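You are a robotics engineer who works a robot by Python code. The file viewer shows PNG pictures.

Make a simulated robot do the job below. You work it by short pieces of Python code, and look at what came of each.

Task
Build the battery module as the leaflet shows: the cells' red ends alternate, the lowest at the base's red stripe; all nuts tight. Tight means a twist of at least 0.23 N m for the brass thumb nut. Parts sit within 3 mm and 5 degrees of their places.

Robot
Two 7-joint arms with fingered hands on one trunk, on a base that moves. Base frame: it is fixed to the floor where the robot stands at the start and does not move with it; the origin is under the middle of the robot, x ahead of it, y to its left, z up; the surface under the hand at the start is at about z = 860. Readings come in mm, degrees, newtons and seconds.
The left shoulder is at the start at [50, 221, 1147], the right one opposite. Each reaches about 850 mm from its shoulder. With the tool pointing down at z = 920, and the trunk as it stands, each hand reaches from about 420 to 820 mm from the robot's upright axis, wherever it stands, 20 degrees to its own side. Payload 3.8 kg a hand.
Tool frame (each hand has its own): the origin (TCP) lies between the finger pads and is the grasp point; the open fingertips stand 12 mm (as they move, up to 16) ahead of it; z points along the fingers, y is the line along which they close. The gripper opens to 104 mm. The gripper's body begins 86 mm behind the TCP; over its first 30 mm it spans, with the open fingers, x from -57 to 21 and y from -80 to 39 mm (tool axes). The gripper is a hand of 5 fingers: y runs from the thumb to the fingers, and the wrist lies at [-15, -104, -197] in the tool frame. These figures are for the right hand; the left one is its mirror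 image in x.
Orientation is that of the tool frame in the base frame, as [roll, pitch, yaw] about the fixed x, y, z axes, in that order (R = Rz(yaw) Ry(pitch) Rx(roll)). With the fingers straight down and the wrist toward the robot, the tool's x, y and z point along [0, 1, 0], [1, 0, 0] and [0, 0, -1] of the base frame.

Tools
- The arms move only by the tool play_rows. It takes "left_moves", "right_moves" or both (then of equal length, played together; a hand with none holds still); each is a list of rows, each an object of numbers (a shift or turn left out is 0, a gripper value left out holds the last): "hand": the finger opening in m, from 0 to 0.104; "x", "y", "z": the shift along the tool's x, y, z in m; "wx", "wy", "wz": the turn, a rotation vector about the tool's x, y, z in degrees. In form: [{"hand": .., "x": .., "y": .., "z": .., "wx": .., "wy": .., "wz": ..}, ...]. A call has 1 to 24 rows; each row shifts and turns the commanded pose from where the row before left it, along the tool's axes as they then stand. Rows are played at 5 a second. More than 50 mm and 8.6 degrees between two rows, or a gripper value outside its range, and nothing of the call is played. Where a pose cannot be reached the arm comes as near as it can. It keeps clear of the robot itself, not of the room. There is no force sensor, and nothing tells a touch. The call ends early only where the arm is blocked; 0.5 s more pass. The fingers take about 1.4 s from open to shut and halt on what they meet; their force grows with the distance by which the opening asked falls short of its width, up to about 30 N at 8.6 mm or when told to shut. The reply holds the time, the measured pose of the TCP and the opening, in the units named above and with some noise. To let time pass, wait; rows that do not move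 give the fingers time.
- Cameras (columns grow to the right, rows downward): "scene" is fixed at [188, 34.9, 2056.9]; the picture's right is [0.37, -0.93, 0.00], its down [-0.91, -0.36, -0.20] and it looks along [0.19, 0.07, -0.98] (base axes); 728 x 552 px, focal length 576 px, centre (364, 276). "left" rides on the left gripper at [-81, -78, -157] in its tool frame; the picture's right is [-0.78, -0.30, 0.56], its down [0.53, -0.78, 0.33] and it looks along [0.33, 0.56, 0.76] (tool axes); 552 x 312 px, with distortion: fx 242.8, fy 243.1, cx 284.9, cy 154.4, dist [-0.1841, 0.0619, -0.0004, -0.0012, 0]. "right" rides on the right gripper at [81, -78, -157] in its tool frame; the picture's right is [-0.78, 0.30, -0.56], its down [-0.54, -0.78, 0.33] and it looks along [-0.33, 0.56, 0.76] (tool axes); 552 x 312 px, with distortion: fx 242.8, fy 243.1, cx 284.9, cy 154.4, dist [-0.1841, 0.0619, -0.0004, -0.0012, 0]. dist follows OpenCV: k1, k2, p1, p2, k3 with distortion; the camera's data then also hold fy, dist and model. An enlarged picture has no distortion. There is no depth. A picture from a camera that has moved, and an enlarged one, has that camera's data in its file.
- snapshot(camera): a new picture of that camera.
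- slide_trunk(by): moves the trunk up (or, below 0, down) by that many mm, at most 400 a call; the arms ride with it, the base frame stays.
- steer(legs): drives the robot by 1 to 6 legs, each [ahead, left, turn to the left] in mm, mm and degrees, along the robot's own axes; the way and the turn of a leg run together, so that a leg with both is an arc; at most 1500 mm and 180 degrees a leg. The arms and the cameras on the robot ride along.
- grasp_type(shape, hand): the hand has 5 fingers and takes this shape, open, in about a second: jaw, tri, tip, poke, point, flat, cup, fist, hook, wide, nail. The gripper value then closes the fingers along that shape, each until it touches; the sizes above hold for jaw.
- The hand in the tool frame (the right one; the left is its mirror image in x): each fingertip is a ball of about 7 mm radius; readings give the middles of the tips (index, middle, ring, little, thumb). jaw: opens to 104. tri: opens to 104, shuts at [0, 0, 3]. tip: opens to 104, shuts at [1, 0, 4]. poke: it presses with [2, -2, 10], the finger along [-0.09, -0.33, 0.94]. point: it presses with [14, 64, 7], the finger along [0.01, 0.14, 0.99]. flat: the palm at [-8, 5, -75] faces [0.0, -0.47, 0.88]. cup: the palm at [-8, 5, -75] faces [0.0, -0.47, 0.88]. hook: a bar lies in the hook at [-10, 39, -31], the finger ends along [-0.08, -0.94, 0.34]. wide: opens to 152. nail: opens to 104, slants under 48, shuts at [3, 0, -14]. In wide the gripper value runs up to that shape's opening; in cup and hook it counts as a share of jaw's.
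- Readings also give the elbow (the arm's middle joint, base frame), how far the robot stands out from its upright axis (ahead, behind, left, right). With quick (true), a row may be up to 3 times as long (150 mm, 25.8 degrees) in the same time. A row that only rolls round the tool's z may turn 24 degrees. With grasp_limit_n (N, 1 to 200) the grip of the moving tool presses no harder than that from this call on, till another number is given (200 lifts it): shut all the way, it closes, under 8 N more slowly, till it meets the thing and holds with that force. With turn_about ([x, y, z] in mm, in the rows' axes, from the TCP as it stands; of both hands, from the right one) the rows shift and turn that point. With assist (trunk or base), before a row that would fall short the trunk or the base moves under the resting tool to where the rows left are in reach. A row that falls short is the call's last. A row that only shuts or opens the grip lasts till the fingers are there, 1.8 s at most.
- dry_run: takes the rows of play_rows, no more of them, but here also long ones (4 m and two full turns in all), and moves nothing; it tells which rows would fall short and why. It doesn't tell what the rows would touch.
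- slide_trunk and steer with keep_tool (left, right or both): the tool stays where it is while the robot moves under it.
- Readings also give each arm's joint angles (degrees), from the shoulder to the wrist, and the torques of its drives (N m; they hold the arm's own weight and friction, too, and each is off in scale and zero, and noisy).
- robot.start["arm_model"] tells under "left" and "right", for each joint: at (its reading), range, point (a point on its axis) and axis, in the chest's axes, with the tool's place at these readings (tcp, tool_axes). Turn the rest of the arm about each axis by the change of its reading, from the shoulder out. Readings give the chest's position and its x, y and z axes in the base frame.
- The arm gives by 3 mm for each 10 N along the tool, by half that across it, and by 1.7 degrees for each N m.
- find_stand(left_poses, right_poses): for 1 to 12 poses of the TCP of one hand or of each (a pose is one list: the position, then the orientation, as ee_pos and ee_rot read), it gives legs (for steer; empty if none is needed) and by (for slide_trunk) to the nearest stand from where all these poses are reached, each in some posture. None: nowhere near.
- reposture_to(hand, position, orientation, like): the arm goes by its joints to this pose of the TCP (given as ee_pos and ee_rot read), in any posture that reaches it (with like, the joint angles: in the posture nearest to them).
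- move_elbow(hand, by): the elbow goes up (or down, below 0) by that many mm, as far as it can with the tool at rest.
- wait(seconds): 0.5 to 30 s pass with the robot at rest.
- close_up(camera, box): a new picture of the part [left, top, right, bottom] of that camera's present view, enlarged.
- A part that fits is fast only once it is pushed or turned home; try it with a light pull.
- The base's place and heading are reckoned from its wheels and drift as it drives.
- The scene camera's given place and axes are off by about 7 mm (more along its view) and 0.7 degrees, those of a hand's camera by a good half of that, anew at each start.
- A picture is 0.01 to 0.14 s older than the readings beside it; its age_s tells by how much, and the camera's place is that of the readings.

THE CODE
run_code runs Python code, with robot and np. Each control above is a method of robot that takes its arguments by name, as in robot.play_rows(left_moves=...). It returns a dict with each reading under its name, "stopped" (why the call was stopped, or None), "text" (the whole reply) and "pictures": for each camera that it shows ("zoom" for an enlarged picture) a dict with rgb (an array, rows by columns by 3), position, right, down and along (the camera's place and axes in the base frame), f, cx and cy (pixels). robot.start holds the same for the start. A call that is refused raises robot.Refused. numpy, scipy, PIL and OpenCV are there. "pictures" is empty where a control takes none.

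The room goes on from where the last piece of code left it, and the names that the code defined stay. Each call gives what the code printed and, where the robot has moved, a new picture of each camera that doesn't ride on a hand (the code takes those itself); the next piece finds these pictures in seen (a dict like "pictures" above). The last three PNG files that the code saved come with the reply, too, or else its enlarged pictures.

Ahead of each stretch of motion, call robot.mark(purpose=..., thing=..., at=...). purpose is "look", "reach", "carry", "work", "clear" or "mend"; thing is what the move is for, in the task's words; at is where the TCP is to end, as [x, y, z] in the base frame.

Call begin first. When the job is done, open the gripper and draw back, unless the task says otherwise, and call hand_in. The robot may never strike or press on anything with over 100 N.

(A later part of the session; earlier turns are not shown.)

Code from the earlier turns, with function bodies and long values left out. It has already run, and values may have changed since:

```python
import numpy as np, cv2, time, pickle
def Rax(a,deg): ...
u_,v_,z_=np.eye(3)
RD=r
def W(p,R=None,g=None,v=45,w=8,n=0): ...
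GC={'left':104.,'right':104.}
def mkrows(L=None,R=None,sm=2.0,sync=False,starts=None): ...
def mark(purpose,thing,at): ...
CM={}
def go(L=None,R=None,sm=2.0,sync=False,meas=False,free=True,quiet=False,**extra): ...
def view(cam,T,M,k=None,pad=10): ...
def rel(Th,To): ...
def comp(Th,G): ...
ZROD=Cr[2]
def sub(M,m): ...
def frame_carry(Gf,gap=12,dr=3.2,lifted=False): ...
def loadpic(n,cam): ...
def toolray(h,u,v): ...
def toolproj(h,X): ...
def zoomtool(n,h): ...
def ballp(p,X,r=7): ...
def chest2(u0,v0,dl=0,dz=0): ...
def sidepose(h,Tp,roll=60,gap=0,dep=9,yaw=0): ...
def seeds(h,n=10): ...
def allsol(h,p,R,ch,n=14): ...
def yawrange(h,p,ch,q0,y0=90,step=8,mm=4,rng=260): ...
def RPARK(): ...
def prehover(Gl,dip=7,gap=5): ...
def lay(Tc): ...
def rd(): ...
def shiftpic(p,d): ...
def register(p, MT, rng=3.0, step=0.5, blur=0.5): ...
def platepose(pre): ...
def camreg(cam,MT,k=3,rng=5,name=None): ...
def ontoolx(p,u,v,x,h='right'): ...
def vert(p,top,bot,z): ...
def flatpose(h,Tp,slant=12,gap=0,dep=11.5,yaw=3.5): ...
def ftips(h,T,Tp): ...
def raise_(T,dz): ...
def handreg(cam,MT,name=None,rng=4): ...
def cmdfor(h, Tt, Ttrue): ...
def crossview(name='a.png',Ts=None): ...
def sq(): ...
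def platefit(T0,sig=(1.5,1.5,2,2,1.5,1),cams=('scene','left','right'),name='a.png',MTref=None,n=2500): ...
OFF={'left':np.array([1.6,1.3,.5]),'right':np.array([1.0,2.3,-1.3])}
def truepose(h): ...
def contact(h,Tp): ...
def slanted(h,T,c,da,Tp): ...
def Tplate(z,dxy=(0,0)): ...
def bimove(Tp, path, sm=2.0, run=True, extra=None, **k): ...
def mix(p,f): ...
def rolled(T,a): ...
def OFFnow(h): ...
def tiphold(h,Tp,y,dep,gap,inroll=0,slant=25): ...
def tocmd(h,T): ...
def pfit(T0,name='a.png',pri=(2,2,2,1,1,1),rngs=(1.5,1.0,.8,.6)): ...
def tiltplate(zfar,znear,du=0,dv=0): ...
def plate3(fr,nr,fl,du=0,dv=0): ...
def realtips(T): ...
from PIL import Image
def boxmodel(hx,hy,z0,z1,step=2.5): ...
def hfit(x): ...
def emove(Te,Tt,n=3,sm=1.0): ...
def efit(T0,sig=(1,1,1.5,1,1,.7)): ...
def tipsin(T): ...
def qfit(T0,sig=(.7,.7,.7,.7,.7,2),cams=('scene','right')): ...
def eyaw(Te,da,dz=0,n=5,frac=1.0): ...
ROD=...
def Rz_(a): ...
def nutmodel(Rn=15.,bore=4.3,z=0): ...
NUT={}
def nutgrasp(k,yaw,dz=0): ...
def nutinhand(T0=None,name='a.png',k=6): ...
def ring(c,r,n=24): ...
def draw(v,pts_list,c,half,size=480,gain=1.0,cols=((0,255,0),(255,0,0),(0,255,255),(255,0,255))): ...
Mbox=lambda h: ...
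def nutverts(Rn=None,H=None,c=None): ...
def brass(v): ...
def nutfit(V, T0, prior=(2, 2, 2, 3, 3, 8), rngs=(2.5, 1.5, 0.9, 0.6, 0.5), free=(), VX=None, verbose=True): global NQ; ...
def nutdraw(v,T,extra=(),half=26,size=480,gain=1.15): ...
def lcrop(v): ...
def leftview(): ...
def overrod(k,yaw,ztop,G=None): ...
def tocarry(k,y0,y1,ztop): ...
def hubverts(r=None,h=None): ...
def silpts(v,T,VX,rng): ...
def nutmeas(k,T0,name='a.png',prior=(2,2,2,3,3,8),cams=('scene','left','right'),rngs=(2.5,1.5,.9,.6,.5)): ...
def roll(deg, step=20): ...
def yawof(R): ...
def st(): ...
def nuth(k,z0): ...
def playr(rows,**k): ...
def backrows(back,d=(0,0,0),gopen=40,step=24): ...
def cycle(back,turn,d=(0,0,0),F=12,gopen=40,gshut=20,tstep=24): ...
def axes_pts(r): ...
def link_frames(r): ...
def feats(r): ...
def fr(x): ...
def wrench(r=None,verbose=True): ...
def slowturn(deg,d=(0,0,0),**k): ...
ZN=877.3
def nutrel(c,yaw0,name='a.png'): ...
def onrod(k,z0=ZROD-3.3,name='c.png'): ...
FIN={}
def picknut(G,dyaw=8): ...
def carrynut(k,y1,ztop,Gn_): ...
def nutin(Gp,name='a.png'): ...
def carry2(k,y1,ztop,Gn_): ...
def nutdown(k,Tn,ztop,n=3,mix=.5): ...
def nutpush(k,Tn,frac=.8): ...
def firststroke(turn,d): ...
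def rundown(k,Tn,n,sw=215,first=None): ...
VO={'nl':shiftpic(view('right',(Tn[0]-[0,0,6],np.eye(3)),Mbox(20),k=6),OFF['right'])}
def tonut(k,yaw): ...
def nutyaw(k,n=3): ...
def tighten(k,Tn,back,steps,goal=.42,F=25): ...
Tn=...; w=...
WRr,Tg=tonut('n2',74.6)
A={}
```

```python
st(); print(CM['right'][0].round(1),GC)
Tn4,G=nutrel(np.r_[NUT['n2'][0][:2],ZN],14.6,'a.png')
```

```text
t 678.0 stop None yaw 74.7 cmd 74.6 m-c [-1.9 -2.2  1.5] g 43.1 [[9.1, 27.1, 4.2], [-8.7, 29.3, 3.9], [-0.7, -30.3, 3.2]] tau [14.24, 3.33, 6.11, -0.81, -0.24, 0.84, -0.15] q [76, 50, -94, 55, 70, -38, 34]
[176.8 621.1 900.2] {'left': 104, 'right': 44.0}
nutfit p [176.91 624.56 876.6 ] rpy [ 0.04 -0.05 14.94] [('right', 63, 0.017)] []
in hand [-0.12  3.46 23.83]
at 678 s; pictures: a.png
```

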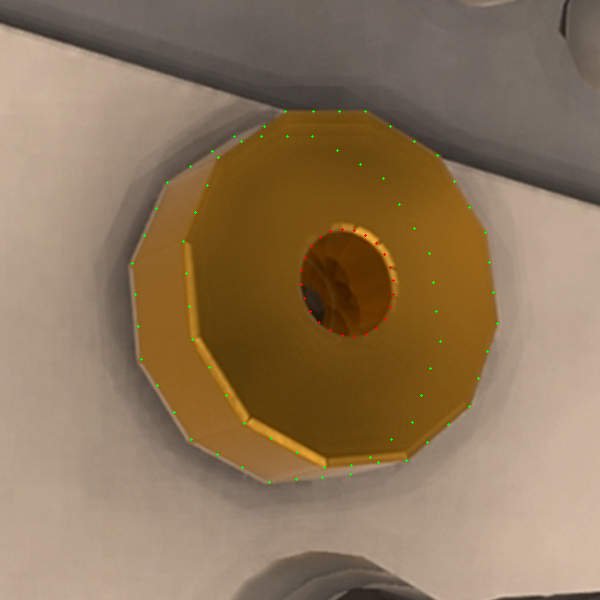

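```python
p,R=CM['right']; pc=p+R@((G[0]-[.3,.3,1.0])*[1,.6,1])
mark('reach','brass thumb nut',pc)
go(None,[W(pc,g=38,n=3)],sm=1.0,free=False); st()
Tn4,G2=nutrel(Tn4[0],14.6,'b.png')
e=(G2[0]-[.3,.6,0])*[1,1,0]
if np.linalg.norm(e)>1.3: playr([{'x':e[0]*.6/1000,'y':e[1]*.6/1000,'hand':.034},{'hand':.022}],grasp_limit_n=12)
else: playr([{'hand':.022}],grasp_limit_n=12)
p,R=CM['right']; mark('carry','brass thumb nut',np.r_[ROD['nr'],ZROD+19])
go(None,[W(p+[0,0,18],n=2),W(p+[-6,-4,42],Rz_(86),n=2,w=8.5)],sm=1.0,free=False); st(); wrench()
Tn,Gn=nutin((np.array([0,.8,1.]),rel(truepose('right'),(np.zeros(3),Rax(z_,14.6+11.4-3)))[1]))
```

```text
right rows 4 t 679.3 at [176.8 621.2 878.9] err [-0.85 -1.58  1.55] [ 0.11 -0.2   0.14] m-c [-0.8 -1.6  1.6] g 38.2 q [75, 47, -96, 50, 72, -34, 33]
t 679.3 stop None yaw 74.7 cmd 74.6 m-c [-0.8 -1.6  1.6] g 38.2 [[9.1, 25.5, 4.4], [-9.2, 26.1, 4.9], [0.5, -26.1, 2.8]] tau [14.25, 3.52, 5.84, -1.09, -0.24, 0.78, -0.15] q [75, 47, -96, 50, 72, -34, 33]
nutfit p [177.06 626.63 876.91] rpy [ 0.01  0.09 15.  ] [('right', 61, 0.033)] []
in hand [1.54 2.79 0.7 ]
t 680.8 stop None yaw 74.7 cmd 74.6 m-c [-0.7 -1.4  1. ] g 24.3 [[9.1, 17.6, 3.8], [-9.5, 19.1, 4.1], [0.8, -18.2, 1.5]] tau [14.49, 3.73, 5.74, -1.05, -0.14, 0.72, -0.19] q [75, 47, -96, 50, 72, -34, 32]
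right rows 5 t 682.3 at [170.1 619.3 921.2] err [-1.17 -1.01  1.79] [ 0.23  0.16 -0.06] m-c [-1.2 -1.   1.8] g 24.1 q [77, 52, -92, 56, 82, -37, 13]
t 682.3 stop None yaw 85.9 cmd 86.0 m-c [-1.2 -1.   1.8] g 24.1 [[9.1, 17.6, 3.8], [-9.5, 19.1, 4.1], [0.8, -18.2, 1.5]] tau [14.29, 2.8, 6.75, -1.18, 0.03, 0.87, -0.22] q [77, 52, -92, 56, 82, -37, 13]
682.3 F [-0.1 -0.2 -0.7] T [ 0.02  0.03 -0.02] twist -0.02 +- 0.05 e [ 0.37 -0.4   0.21 -0.38  0.09 -0.01 -0.02]
nutfit p [171.   622.56 919.29] rpy [-1.58 -1.05 22.79] [('right', 47, 0.016)] []
in hand [0.19 0.99 0.56] tilt [-1.6  1.1]
at 682 s; pictures: scene, b.png, a.png
```

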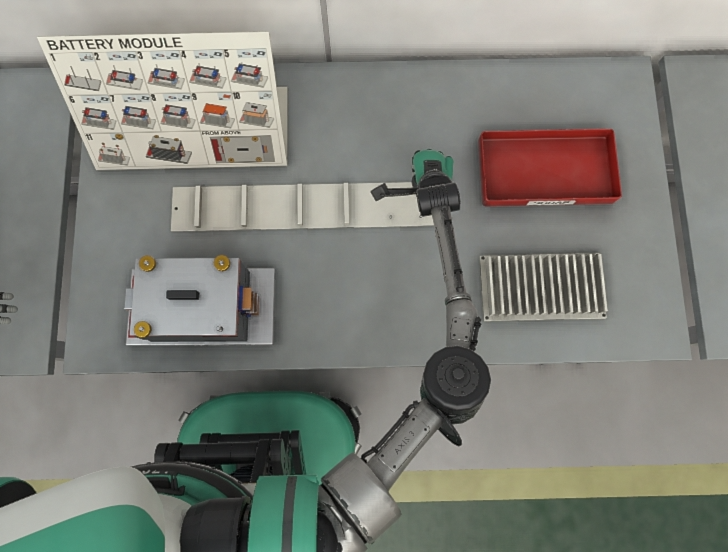

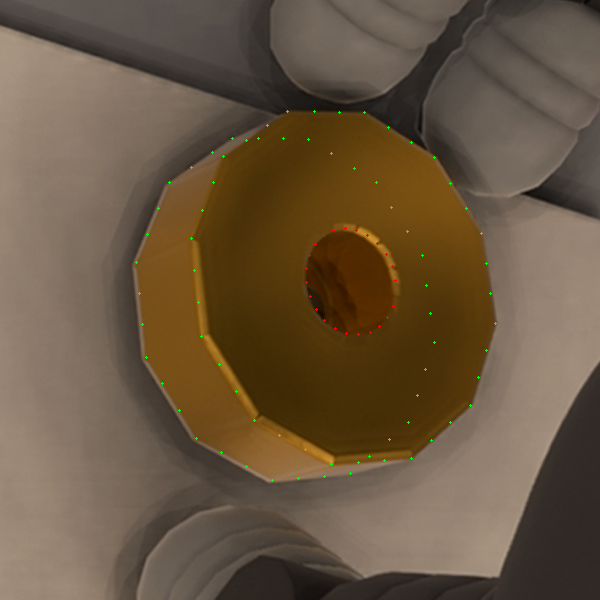

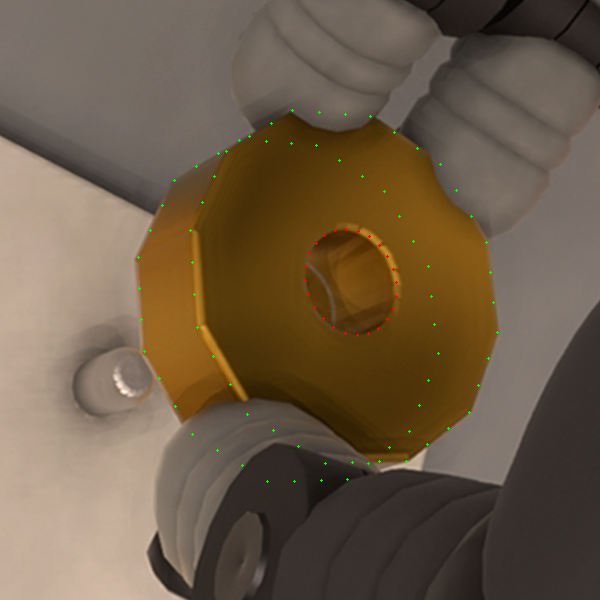

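```python
DCR=np.array([1.,.8,.3])
carry2('nr',265,ZROD+17,(Gn[0]+[-.4,0,.8],None))
Tn,V_,dk=nutmeas('nr',comp(truepose('right'),(Gn[0]+[0,0,1],Gn[1])))
```

```text
23 [  82.   27.  -84.   95.  117. -102. -103.] 0.0 8.325581 [[166, 616, 927], [133, 591, 966], [94, 561, 992], [54, 530, 1016], [14, 499, 1040], [-25, 469, 1051], [-64, 439, 1049], [-103, 409, 1048], [-142, 379, 1046], [-181, 349, 1044], [-211, 326, 1037], [-222, 317, 1028]]
right rows 23 t 687.4 at [-221.8  315.1 1029.3] err [ 0.31 -2.1   0.82] [-0.2  -0.02 -0.07] m-c [ 0.3 -2.1  0.8] g 24.1 q [82, 27, -84, 95, 117, -102, -102]
t 687.4 stop None yaw 264.9 cmd 265.0 m-c [ 0.3 -2.1  0.8] g 24.1 [[9.1, 17.6, 3.8], [-8.5, 18.1, 3.5], [0.0, -18.7, 3.0]] tau [12.88, 0.84, 7.64, 0.36, 0.84, -0.22, -0.24] q [82, 27, -84, 95, 117, -102, -102]
[250.0, -90.0]
left shift [ 0.2 -3. ] 0.93
nutfit p [-222.82  317.52 1027.54] rpy [  -2.71   -2.04 -158.47] [('scene', 8, 0.105), ('left', 45, 0.043), ('right', 51, 0.023)] [[1.8, -0.7, -0.8]]
nr mouth off [-2.12  0.96] top vs tip 17.14 tilt [ 2.9 -1.8] yaw 21.5
   in hand [-0.2   0.58  1.29] tilt [ 3.  -1.8] yaw 3.3
at 687 s; pictures: scene, a.png
```

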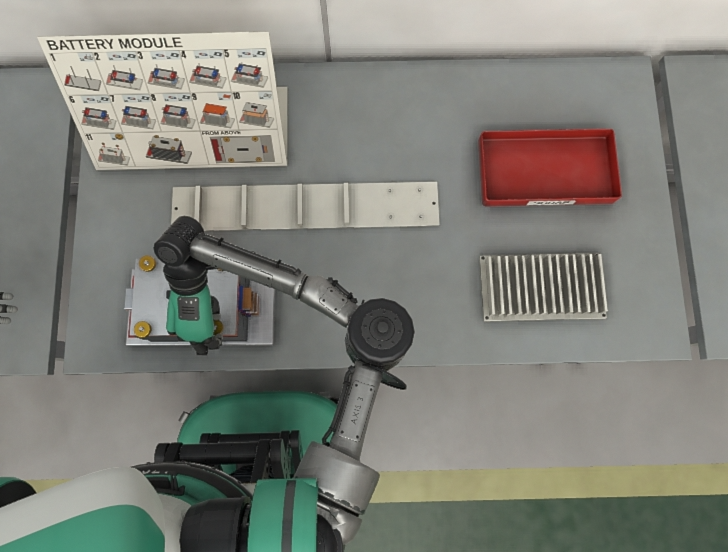

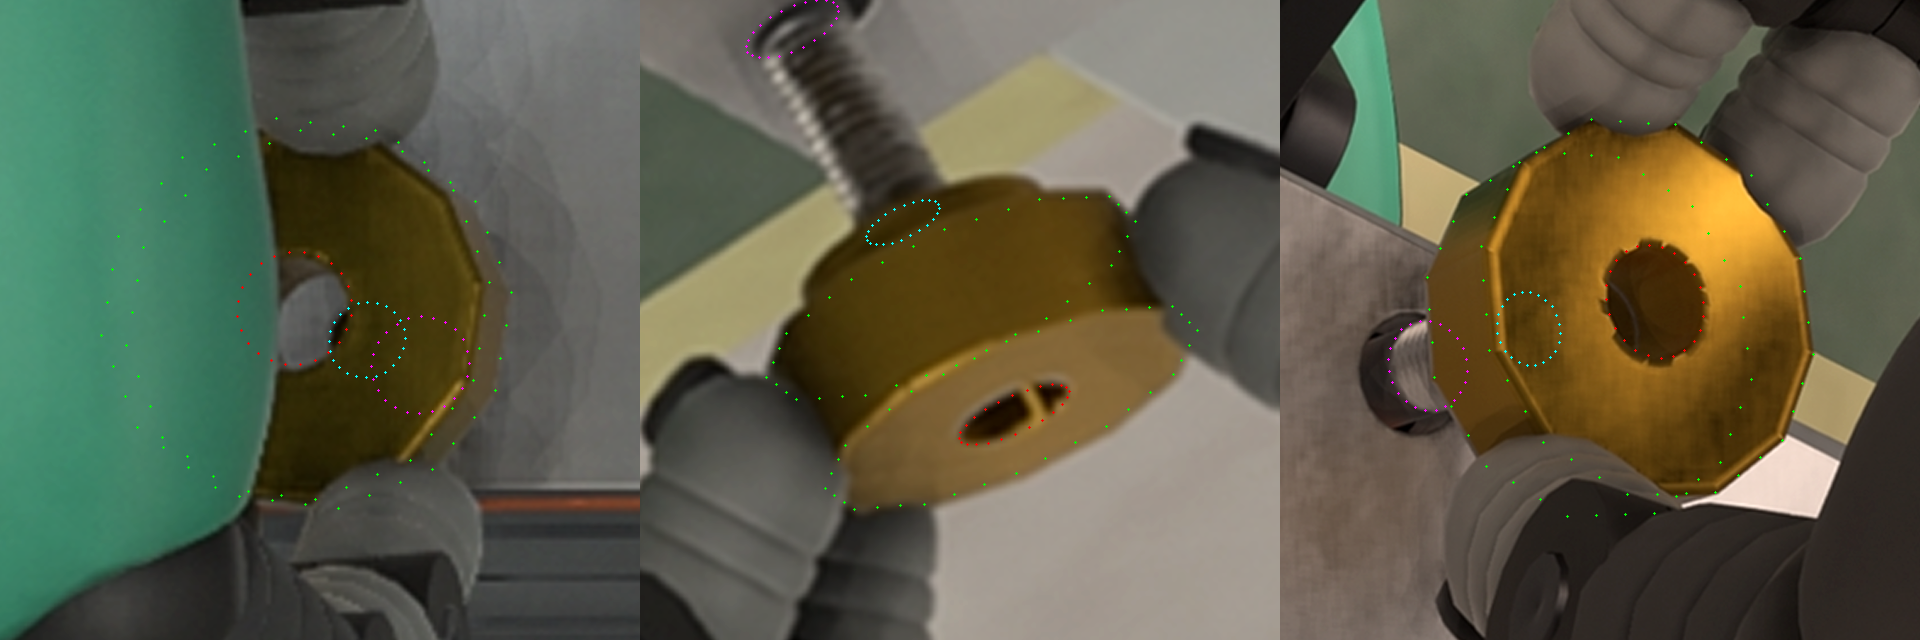

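```python
p,R=CM['right']; d=np.array([1.5,-.6,-2.])
go(None,[W(p+d*[1,1,.4],n=1),W(p+d,n=1)],sm=.7,free=False); st()
Tn,V_,dk=nutmeas('nr',(Tn[0]+d+[.3,0,0],Tn[1]),name='b.png')
off=np.linalg.norm((Tn[0]-12*Tn[1][:,2])[:2]-ROD['nr']); print(off)
if off<1.5:
    Tn,V_,dk=nutpush('nr',Tn)
```

```text
right rows 3 t 688.5 at [-221.9  314.  1027. ] err [-1.27 -2.51  0.58] [-0.21 -0.07 -0.09] m-c [-1.3 -2.5  0.6] g 24.4 q [82, 27, -84, 95, 117, -102, -103]
t 688.5 stop None yaw 264.9 cmd 265.0 m-c [-1.3 -2.5  0.6] g 24.4 [[9.1, 17.6, 3.8], [-8.6, 18.4, 3.8], [0.2, -19.3, 2.9]] tau [12.84, 0.5, 7.45, 0.33, 0.78, -0.14, -0.19] q [82, 27, -84, 95, 117, -102, -103]
left shift [ 0.3 -3.2] 0.91
nutfit p [-221.44  316.47 1025.38] rpy [  -2.55   -2.14 -157.7 ] [('scene', 10, 0.481), ('left', 48, 0.095), ('right', 54, 0.022)] [[0.26, -0.42, -1.7]]
nr mouth off [-0.76 -0.15] top vs tip 14.98 tilt [ 2.9 -1.5] yaw 22.3
   in hand [-0.29  0.37  2.15] tilt [ 3.3 -1.8] yaw 2.6
0.6883613694664618
right rows 7 t 690.3 at [-220.1  314.3 1013.3] err [ 0.01 -2.5   2.93] [-0.26  0.01 -0.08] m-c [ 0.  -2.5  2.9] g 21.3 q [82, 27, -86, 95, 116, -100, -104]
t 690.3 stop None yaw 264.9 cmd 265.0 m-c [ 0.  -2.5  2.9] g 21.3 [[9.1, 17.6, 3.8], [-8.4, 16.5, 4.4], [0.6, -19.9, 3.1]] tau [11.41, 0.74, 6.46, 0.39, 0.54, 0.11, -0.27] q [82, 27, -86, 95, 116, -100, -104]
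690.3 F [-0.6  0.1  3. ] T [-0.   -0.02 -0.01] twist -0.01 +- 0.05 e [-1.16  0.22 -0.75  0.   -0.21  0.25 -0.07]
left shift [ 0.3 -3.1] 0.9
nutfit p [-221.15  317.23 1012.48] rpy [  -1.13   -1.09 -160.65] [('scene', 12, 0.067), ('left', 47, 0.044), ('right', 47, 0.032)] [[1.2, -0.22, -0.45]]
nr mouth off [-0.1  0.4] top vs tip 2.08 tilt [ 1.4 -0.7] yaw 19.4
   in hand [-0.86 -0.37  0.01] tilt [ 1.4 -0.5] yaw 5.5
at 690 s; pictures: scene, b.png, a.png
```

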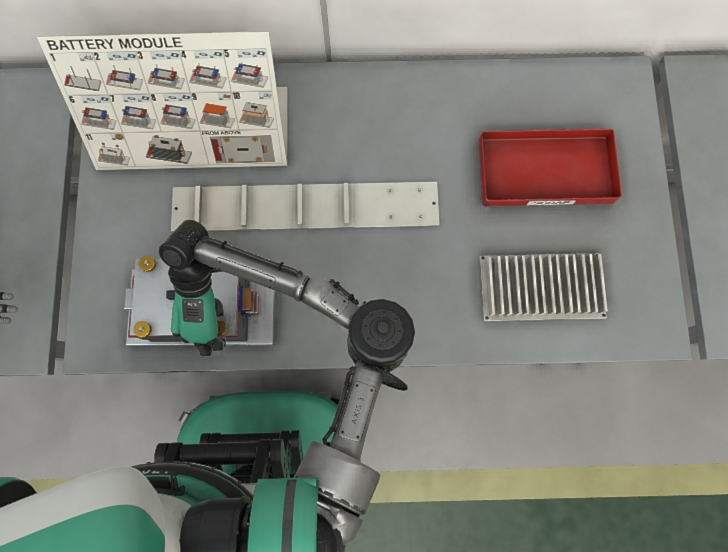

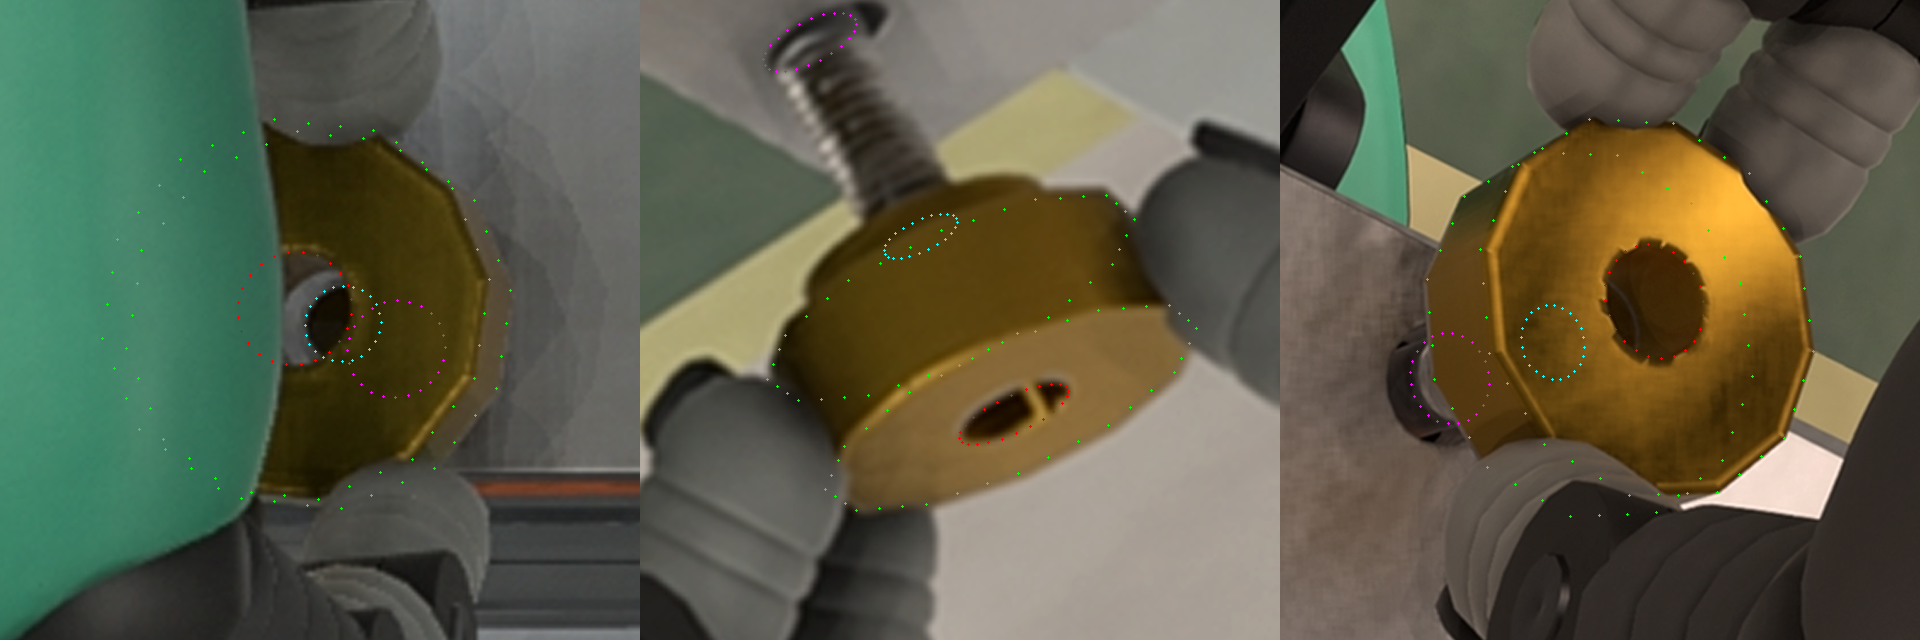

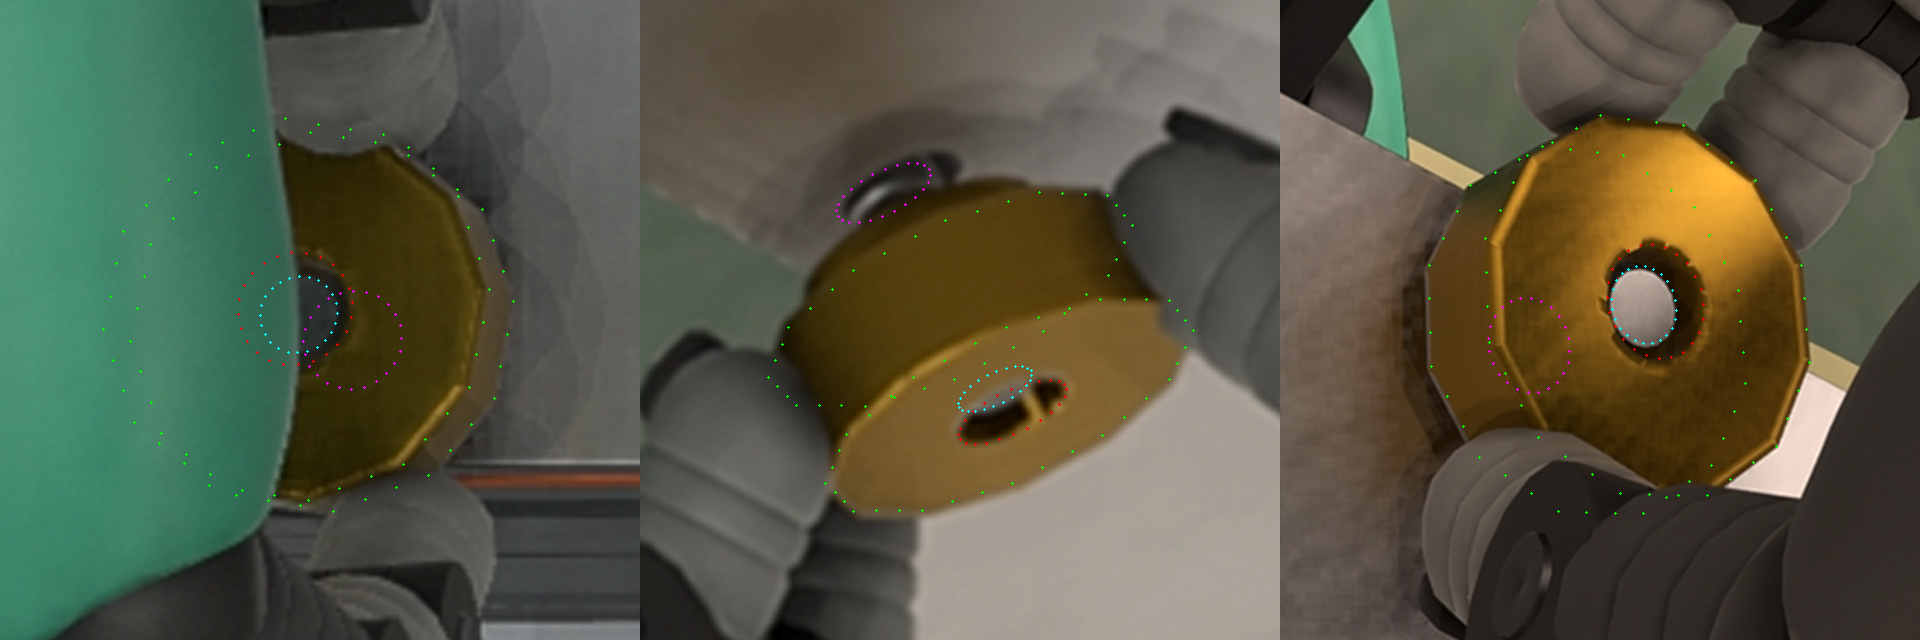

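```python
IMS=[]
firststroke(200,(-.9,-.6,.4))
Tn=nuth('nr',ZROD+1.3); print(RD["right joints allow a turn about the tool's z of"],RD['right_elbow'])
```

```text
t 693.4 stop None yaw 65.1 cmd 65.0 m-c [-0.5 -0.9  2. ] g 20.8 [[8.8, 18.7, 3.8], [-7.6, 18.2, 5.0], [-1.2, -21.6, 3.1]] tau [10.24, -0.1, 6.68, 0.44, -0.49, -0.37, -0.22] q [81, 29, -92, 132, 47, -113, 122]
693.4 F [ 0.1 -0.3 -1.1] T [ 0.05 -0.06  0.02] twist 0.02 +- 0.05 e [ 0.24 -0.62  0.43 -0.22  0.06 -0.01 -0.02]
left shift [ 0.  -2.8] 0.95
top vs tip 1.17 [('left', 53, 0.232)] | yaw 5.9 inhand [ 1.   0.2 -0.6] yaw 29.2 tcp-nut [ 0.8 -0.6 -0.6] [('right', 55, 0.026)]
[50.0, -290.0] [272.5, 35.6, 1209.8]
at 693 s; pictures: scene, a.png
```

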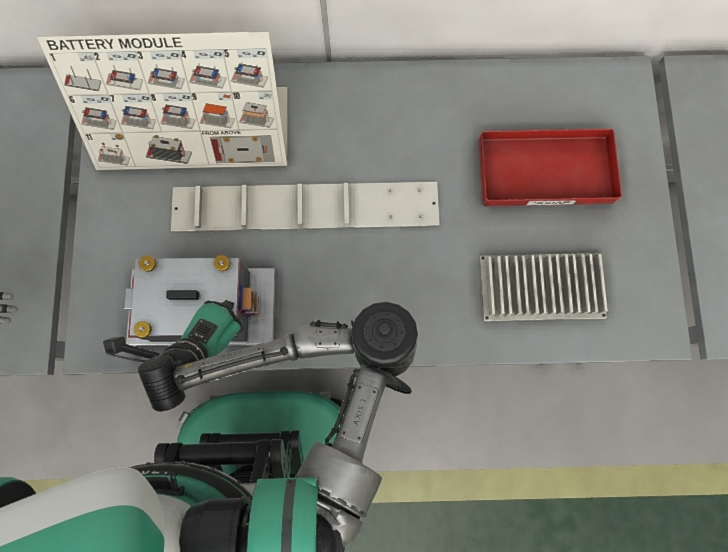

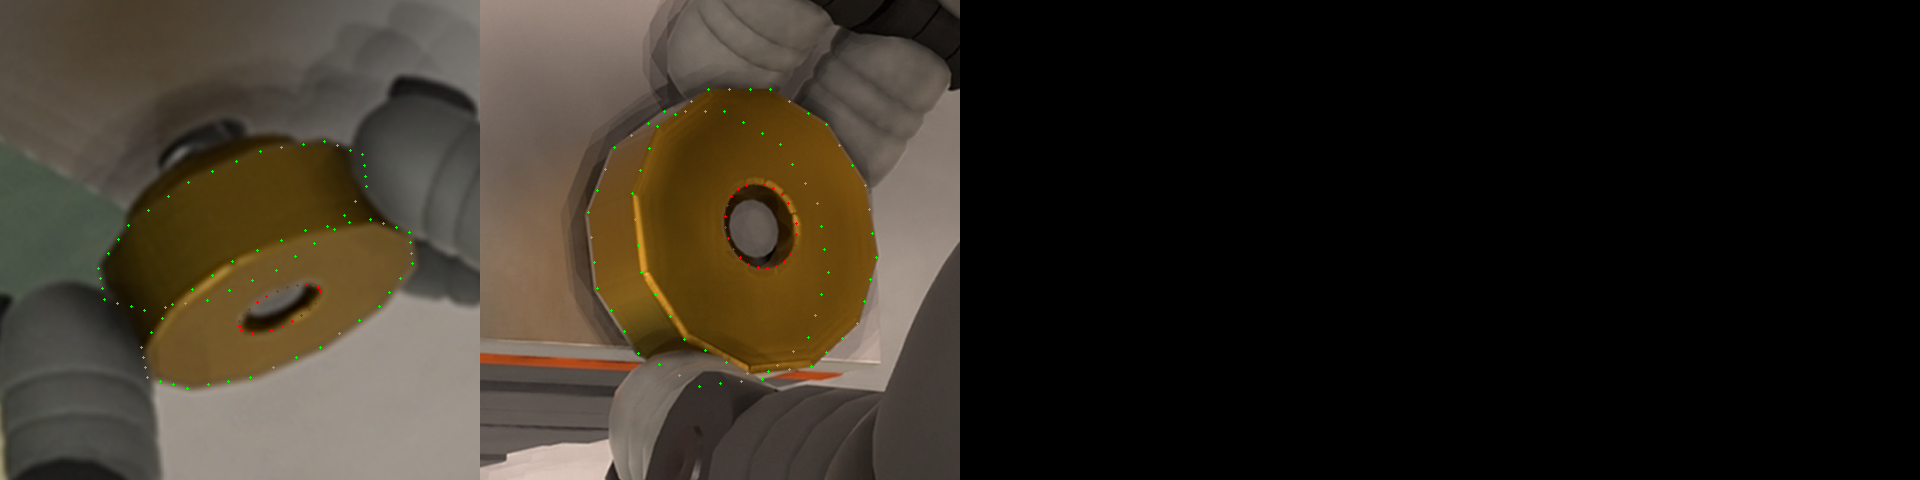

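```python
IMS=[]
Tn=rundown('nr',Tn,6,sw=215)
```

```text
t 700.5 stop None yaw 65.1 cmd 65.0 m-c [-0.5 -1.3  1.7] g 22.9 [[9.3, 17.6, 3.0], [-9.3, 18.3, 3.5], [0.4, -18.8, 2.8]] tau [10.16, 0.14, 7.23, 0.21, -0.55, -0.42, -0.2] q [90, 28, -98, 133, 53, -108, 127]
700.5 F [ 0.1 -1.  -2.6] T [ 0.04 -0.04  0.03] twist 0.03 +- 0.05 e [ 0.01 -0.47  0.94  0.1  -0.01 -0.02 -0.  ]
left shift [ 0.5 -2.6] 0.95
top vs tip 0.46 [('left', 49, 0.25)] | yaw 2.8 inhand [-0.4 -0.2 -0.6] yaw 2.3 tcp-nut [-0.3  0.3 -0.6] [('right', 56, 0.016)]
t 708.2 stop None yaw 65.0 cmd 65.0 m-c [-0.6 -0.9  0.7] g 22.9 [[9.4, 18.0, 2.7], [-8.9, 16.4, 4.5], [0.4, -18.8, 2.8]] tau [10.45, 0.19, 7.03, -0.89, -0.75, -0.44, -0.14] q [99, 26, -105, 133, 58, -102, 132]
708.2 F [ 1.1 -0.  -1.6] T [ 0.02 -0.04  0.05] twist 0.05 +- 0.05 e [ 0.2  -0.55  0.85 -0.41 -0.23  0.03  0.06]
left shift [-0.3 -1.7] 0.94
top vs tip -0.11 [('left', 50, 0.137)] | yaw 2.3 inhand [ 0.2 -0.4 -0.7] yaw 2.6 tcp-nut [ 0.4  0.2 -0.7] [('right', 56, 0.02)]
t 716.0 stop None yaw 65.3 cmd 65.0 m-c [ 0.6 -1.2  1.8] g 21.8 [[7.6, 17.6, 3.5], [-8.2, 16.0, 4.1], [0.0, -20.4, 3.1]] tau [9.63, 0.26, 5.97, -0.6, -0.56, -0.21, -0.18] q [101, 26, -108, 132, 59, -99, 133]
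716.0 F [ 1.1 -0.1  1.6] T [-0.02  0.   -0.01] twist -0.01 +- 0.05 e [-0.68 -0.53 -0.17  0.   -0.05  0.26  0.02]
left shift [-0.2 -2.8] 0.93
top vs tip -1.10 [('left', 45, 0.206)] | yaw 27.9 inhand [ 1.1 -0.9  0.1] yaw 7.4 tcp-nut [1.3 0.3 0.1] [('right', 52, 0.019)]
t 723.3 stop None yaw 65.4 cmd 65.0 m-c [-0.1 -1.2  1.2] g 23.2 [[8.6, 17.0, 4.2], [-8.8, 18.4, 2.7], [0.1, -19.5, 2.7]] tau [9.68, 0.25, 6.82, -0.41, -0.29, -0.34, -0.15] q [99, 26, -107, 133, 58, -100, 132]
723.3 F [ 0.3 -1.7 -1.3] T [ 0.05 -0.06  0.13] twist 0.13 +- 0.05 e [-0.6  -0.5   0.65  0.05  0.23  0.12  0.05]
left shift [ 0.  -2.8] 0.95
top vs tip -1.96 [('left', 36, 0.089)] | yaw 2.5 inhand [-0.5 -0.4 -0.9] yaw 2.9 tcp-nut [-0.3  0.6 -0.9] [('right', 49, 0.018)]
t 730.8 stop None yaw 65.2 cmd 65.0 m-c [ 0.9 -2.   0.4] g 23.4 [[9.6, 18.0, 3.9], [-9.2, 17.2, 3.0], [-0.8, -18.0, 3.3]] tau [9.69, 0.08, 6.64, -0.59, -0.62, 0.02, -0.11] q [99, 26, -107, 133, 58, -100, 132]
730.8 F [ 2.2 -0.8  0.7] T [ 0.01 -0.02  0.06] twist 0.06 +- 0.05 e [-0.57 -0.66  0.49 -0.14 -0.1   0.48  0.09]
left shift [-0.6 -2.7] 0.95
top vs tip -2.32 [('left', 29, 0.185)] | yaw 5.4 inhand [ 1.1 -0.1 -1.7] yaw 29.8 tcp-nut [ 1.  -0.4 -1.7] [('right', 49, 0.018)]
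t 738.2 stop None yaw 64.9 cmd 65.0 m-c [ 0.3 -3.   0.6] g 18.7 [[9.0, 16.4, 4.4], [-8.6, 15.8, 3.3], [-1.5, -16.3, 1.5]] tau [10.33, -0.03, 7.44, -0.6, -0.78, -0.19, -0.14] q [101, 25, -107, 133, 60, -100, 133]
738.2 F [ 1.8 -1.2 -2.2] T [ 0.01 -0.03  0.01] twist 0.01 +- 0.05 e [ 0.06 -0.8   1.3  -0.02 -0.27  0.28  0.06]
left shift [-0.7 -2.8] 0.93
top vs tip -2.97 [('left', 18, 0.149)] | yaw 6.1 inhand [ 0.6  0.7 -0.2] yaw 28.9 tcp-nut [ 0.3 -0.9 -0.2] [('right', 40, 0.016)]
at 738 s; pictures: scene, a.png
```

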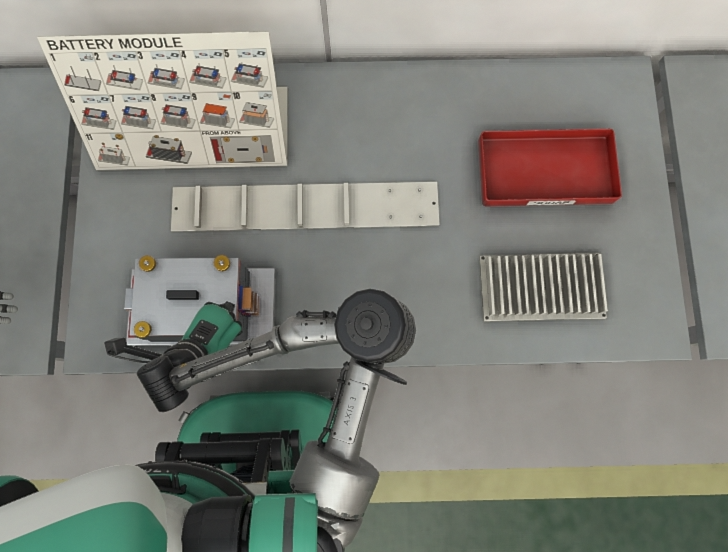

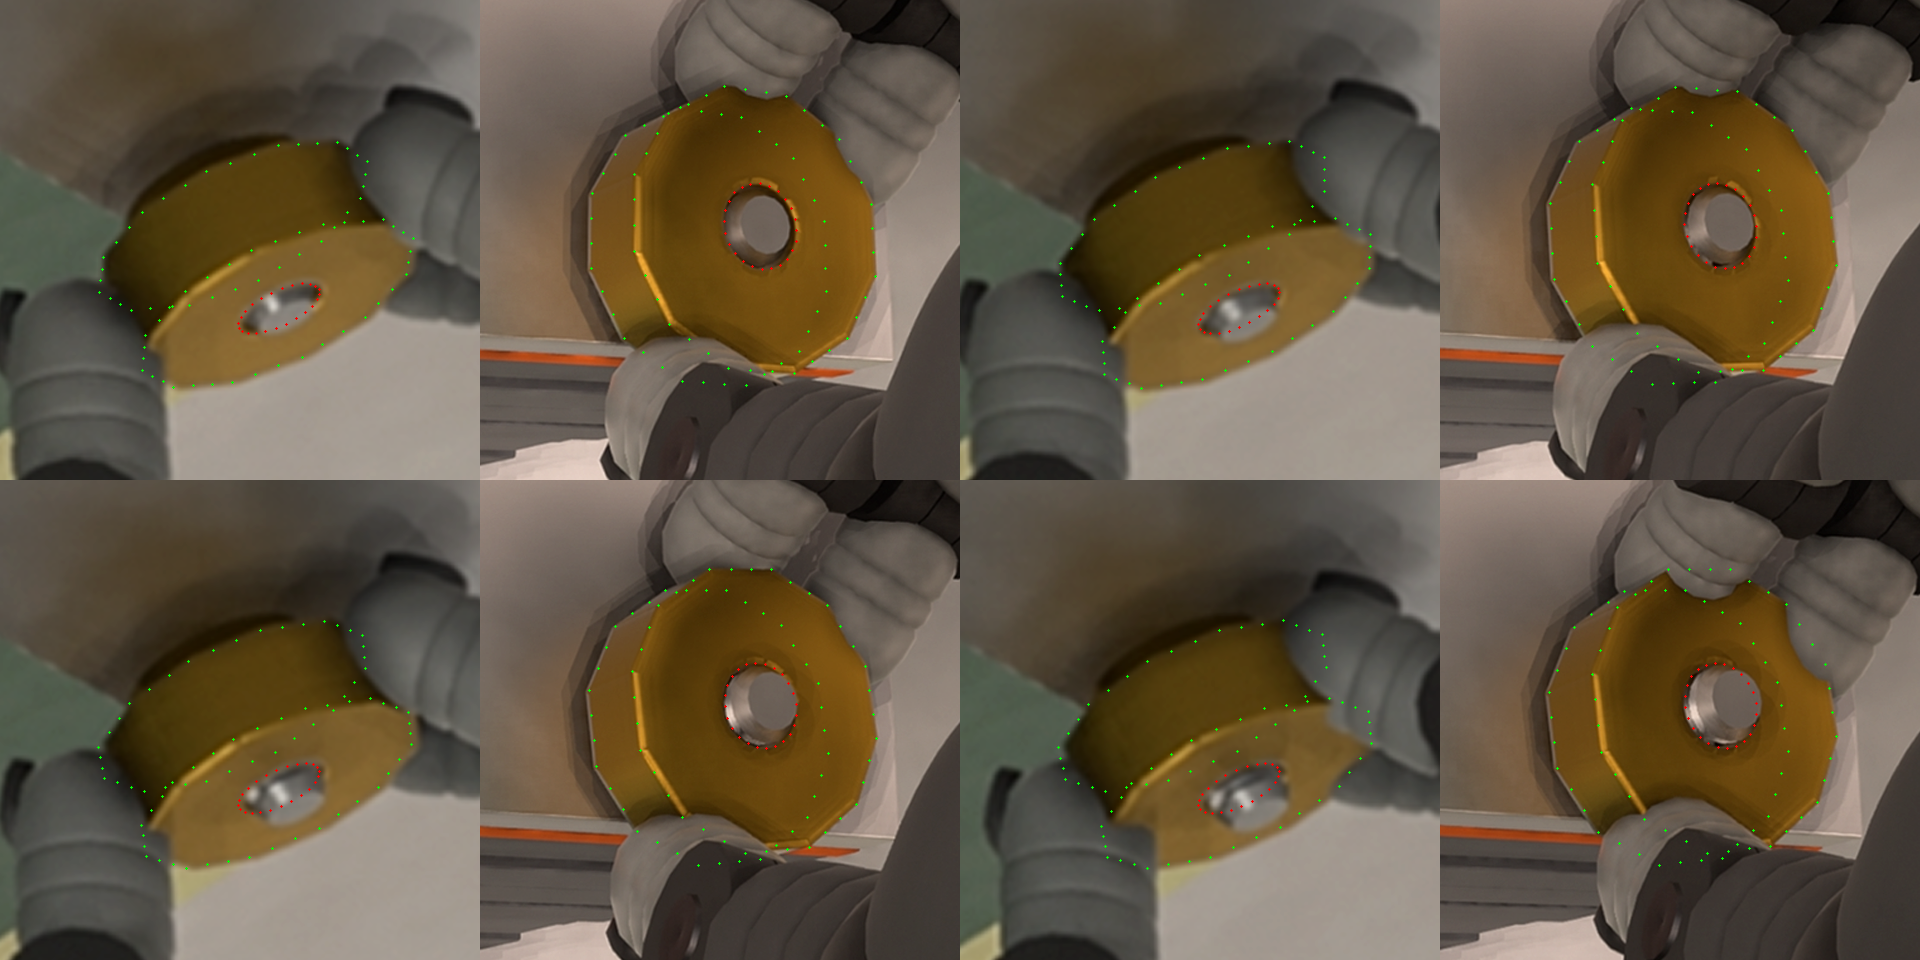

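```python
IMS=[]
Tn,w=tighten('nr',Tn,210,[105,22,22,20,20,17],goal=.44)
```

```text
t 744.6 stop None yaw 170.0 cmd 170.0 m-c [ 0.9 -1.7  1.8] g 22.1 [[9.4, 17.4, 3.1], [-8.3, 16.7, 2.1], [-3.3, -17.8, 1.7]] tau [7.83, -1.22, 6.24, 0.66, 0.28, 1.12, -0.01] q [111, 52, -120, 128, 97, -34, -11]
744.6 F [2.  3.5 3.8] T [ 0.01 -0.07  0.14] twist 0.14 +- 0.06 e [-1.82 -0.78 -0.64  1.39  0.16  0.24  0.19]
left shift [ 0.7 -3.8] 0.93
top vs tip -3.60 [('left', 2, 0.025)] | yaw 3.4 inhand [ 0.3  0.2 -0.6] yaw 16.6 tcp-nut [ 0.2  0.3 -0.6] [('right', 50, 0.019)]
t 745.8 stop None yaw 148.2 cmd 148.0 m-c [ 1.  -2.1  1.1] g 21.4 [[8.9, 16.8, 3.8], [-9.9, 16.1, 2.2], [-3.3, -17.8, 1.7]] tau [8.92, -1.61, 6.78, -0.26, 0.01, 1.15, 0.02] q [112, 52, -121, 136, 66, -38, 36]
745.8 F [1.8 2.  0.7] T [0.02 0.   0.17] twist 0.17 +- 0.05 e [-0.16 -1.09  0.22  0.34  0.23  0.39  0.22]
left shift [-1.5 -2.4] 0.94
top vs tip -3.51 [('left', 12, 0.203)] | yaw 13.8 inhand [ 0.6  0.2 -0.1] yaw 14.4 tcp-nut [ 0.5  0.4 -0.1] [('right', 49, 0.022)]
t 746.8 stop None yaw 126.4 cmd 126.0 m-c [ 1.3 -1.7  2. ] g 21.2 [[7.8, 16.5, 3.3], [-9.6, 16.0, 2.1], [-3.3, -17.3, 2.0]] tau [8.64, -1.47, 6.88, 0.31, -0.17, 1.18, 0.2] q [108, 50, -117, 140, 48, -54, 70]
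746.8 F [4.2 1.5 0.4] T [0.05 0.02 0.28] twist 0.28 +- 0.05 e [-0.3  -1.34  0.57  0.64  0.35  0.8   0.4 ]
left shift [-1.6 -2.3] 0.96
top vs tip -3.94 [('left', 6, 0.133)] | yaw 5.1 inhand [ 1.1 -0.1 -0.1] yaw 1.3 tcp-nut [ 0.8  0.7 -0.1] [('right', 49, 0.016)]
t 747.9 stop None yaw 109.7 cmd 109.0 m-c [ 1.5 -1.1  1.3] g 21.6 [[8.6, 16.7, 3.8], [-9.0, 17.6, 2.9], [-4.5, -18.3, 2.4]] tau [8.47, -1.23, 6.7, 0.15, -0.39, 0.96, 0.34] q [104, 44, -113, 141, 45, -69, 89]
747.9 F [5.1 0.8 1.4] T [ 0.03 -0.    0.45] twist 0.45 +- 0.05 e [-0.73 -1.42  0.51  0.42  0.27  0.85  0.54]
left shift [-1.5 -2.2] 0.96
top vs tip -3.83 [('left', 11, 0.179)] | yaw 28.1 inhand [ 1.2  0.3 -0.1] yaw 21.7 tcp-nut [ 1.2  0.1 -0.1] [('right', 51, 0.023)]
at 748 s; pictures: scene, a.png
```

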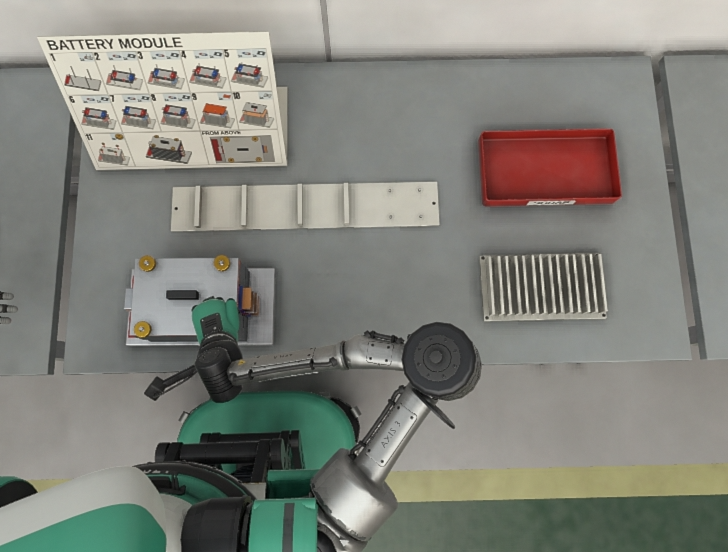

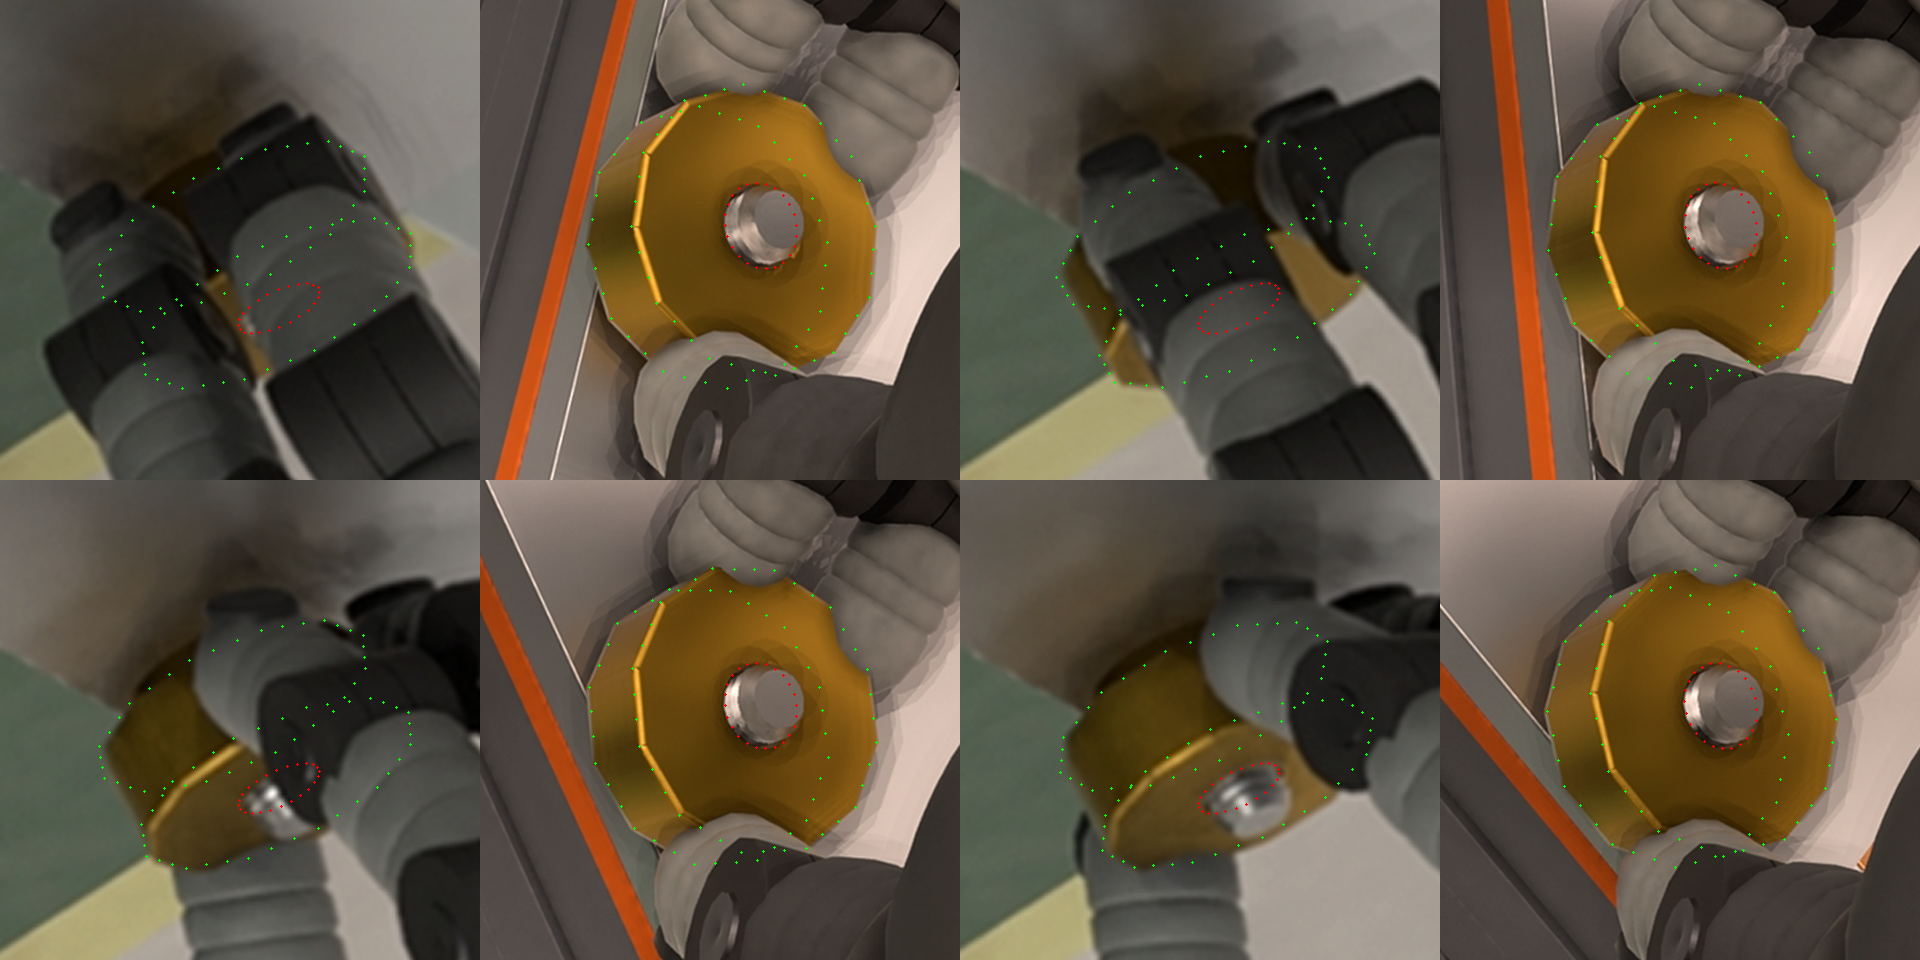

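```python
mark('clear','brass thumb nut',CM['right'][0]+[0,0,22])
playr([{'hand':.042}]); wrench(); IMS=[]
Tn=nuth('nr',ZROD-3.3); VO['nr']=shiftpic(view('right',(Tn[0]-[0,0,6],np.eye(3)),Mbox(20),k=6),OFF['right'])
for k in('fr','nl','fl'): nutyaw(k,1)
p,R=CM['right']; pf=p+np.r_[ROD['fr']-ROD['nr'],0]-DTCP*[1,1,0]+[0,0,np.clip(-.9-DTCP[2],-1,1)]
y0=yawof(R); y1=135
WRr=[W(p+[0,0,21],Rz_(y0+2),g=44,n=2),W(p+[0,12,27],Rz_(y0+6),n=1),W(pf+[0,-10,27],Rz_(y1-4),v=40,w=8),W(pf+[0,0,20],Rz_(y1),n=1),W(pf,g=42,n=3)]
kw,trs=mkrows(None,WRr,starts=CM,sm=1.0); print([p_.round(0).astype(int).tolist() for p_,_,_ in trs['right'][1]]); assert 'every row' in robot.dry_run(**kw)['text']
mark('reach','brass thumb nut',pf)
go(None,WRr,sm=1.0,free=False); st(); wrench()
Tn=nuth('fr',ZROD-3.1)
```

```text
t 749.3 stop None yaw 109.2 cmd 109.0 m-c [ 0.  -1.5  0.7] g 43.0 [[8.1, 28.1, 4.3], [-7.9, 28.1, 4.3], [0.8, -29.2, 3.3]] tau [9.47, 0.07, 6.24, -0.39, -0.61, 0.1, -0.21] q [104, 44, -113, 141, 45, -70, 90]
749.3 F [-0.  -0.  -0.1] T [ 0.03  0.   -0.01] twist -0.01 +- 0.05 e [ 0.24 -0.17  0.04 -0.11  0.05  0.01 -0.01]
left shift [-0.1 -3.1] 0.96
top vs tip -3.60 [('left', 29, 0.078)] | yaw 28.7 inhand [-0.1 -0.2 -1.1] yaw 20.5 tcp-nut [-0.1  0.2 -1.1] [('right', 64, 0.018)]
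fr 749.3 [13.32] [('scene', 65, 0.048)]
nl 749.3 [9.65] [('scene', 69, 0.1)]
fl 749.3 [10.64] [('scene', 73, 0.11)]
[[-222, 316, 1011], [-222, 316, 1021], [-222, 321, 1029], [-222, 342, 1033], [-220, 380, 1033], [-219, 418, 1033], [-218, 437, 1029], [-218, 440, 1022], [-218, 440, 1016], [-218, 440, 1009], [-218, 440, 1006]]
right rows 11 t 752.0 at [-218.8  439.4 1006.9] err [-0.36 -0.69  0.76] [-0.02 -0.04 -0.11] m-c [-0.4 -0.7  0.8] g 41.8 q [104, 44, -113, 113, 71, -40, 34]
t 752.0 stop None yaw 134.9 cmd 135.0 m-c [-0.4 -0.7  0.8] g 41.8 [[8.1, 28.1, 4.3], [-7.9, 28.1, 4.3], [0.8, -29.2, 3.3]] tau [12.22, -0.02, 7.79, -1.18, -0.2, 0.8, -0.21] q [104, 44, -113, 113, 71, -40, 34]
752.0 F [-0.   0.2  0.1] T [ 0.01  0.02 -0.02] twist -0.02 +- 0.05 e [ 0.22 -0.17 -0.03 -0.1   0.03  0.04 -0.01]
left shift [-0.5 -2.8] 0.95
top vs tip -3.12 [('left', 26, 0.067)] | yaw 13.5 inhand [ 0.7 -0.4 -0.7] yaw 1.4 tcp-nut [ 0.2  0.8 -0.7] [('right', 60, 0.021)]
at 752 s; pictures: scene, a.png
```

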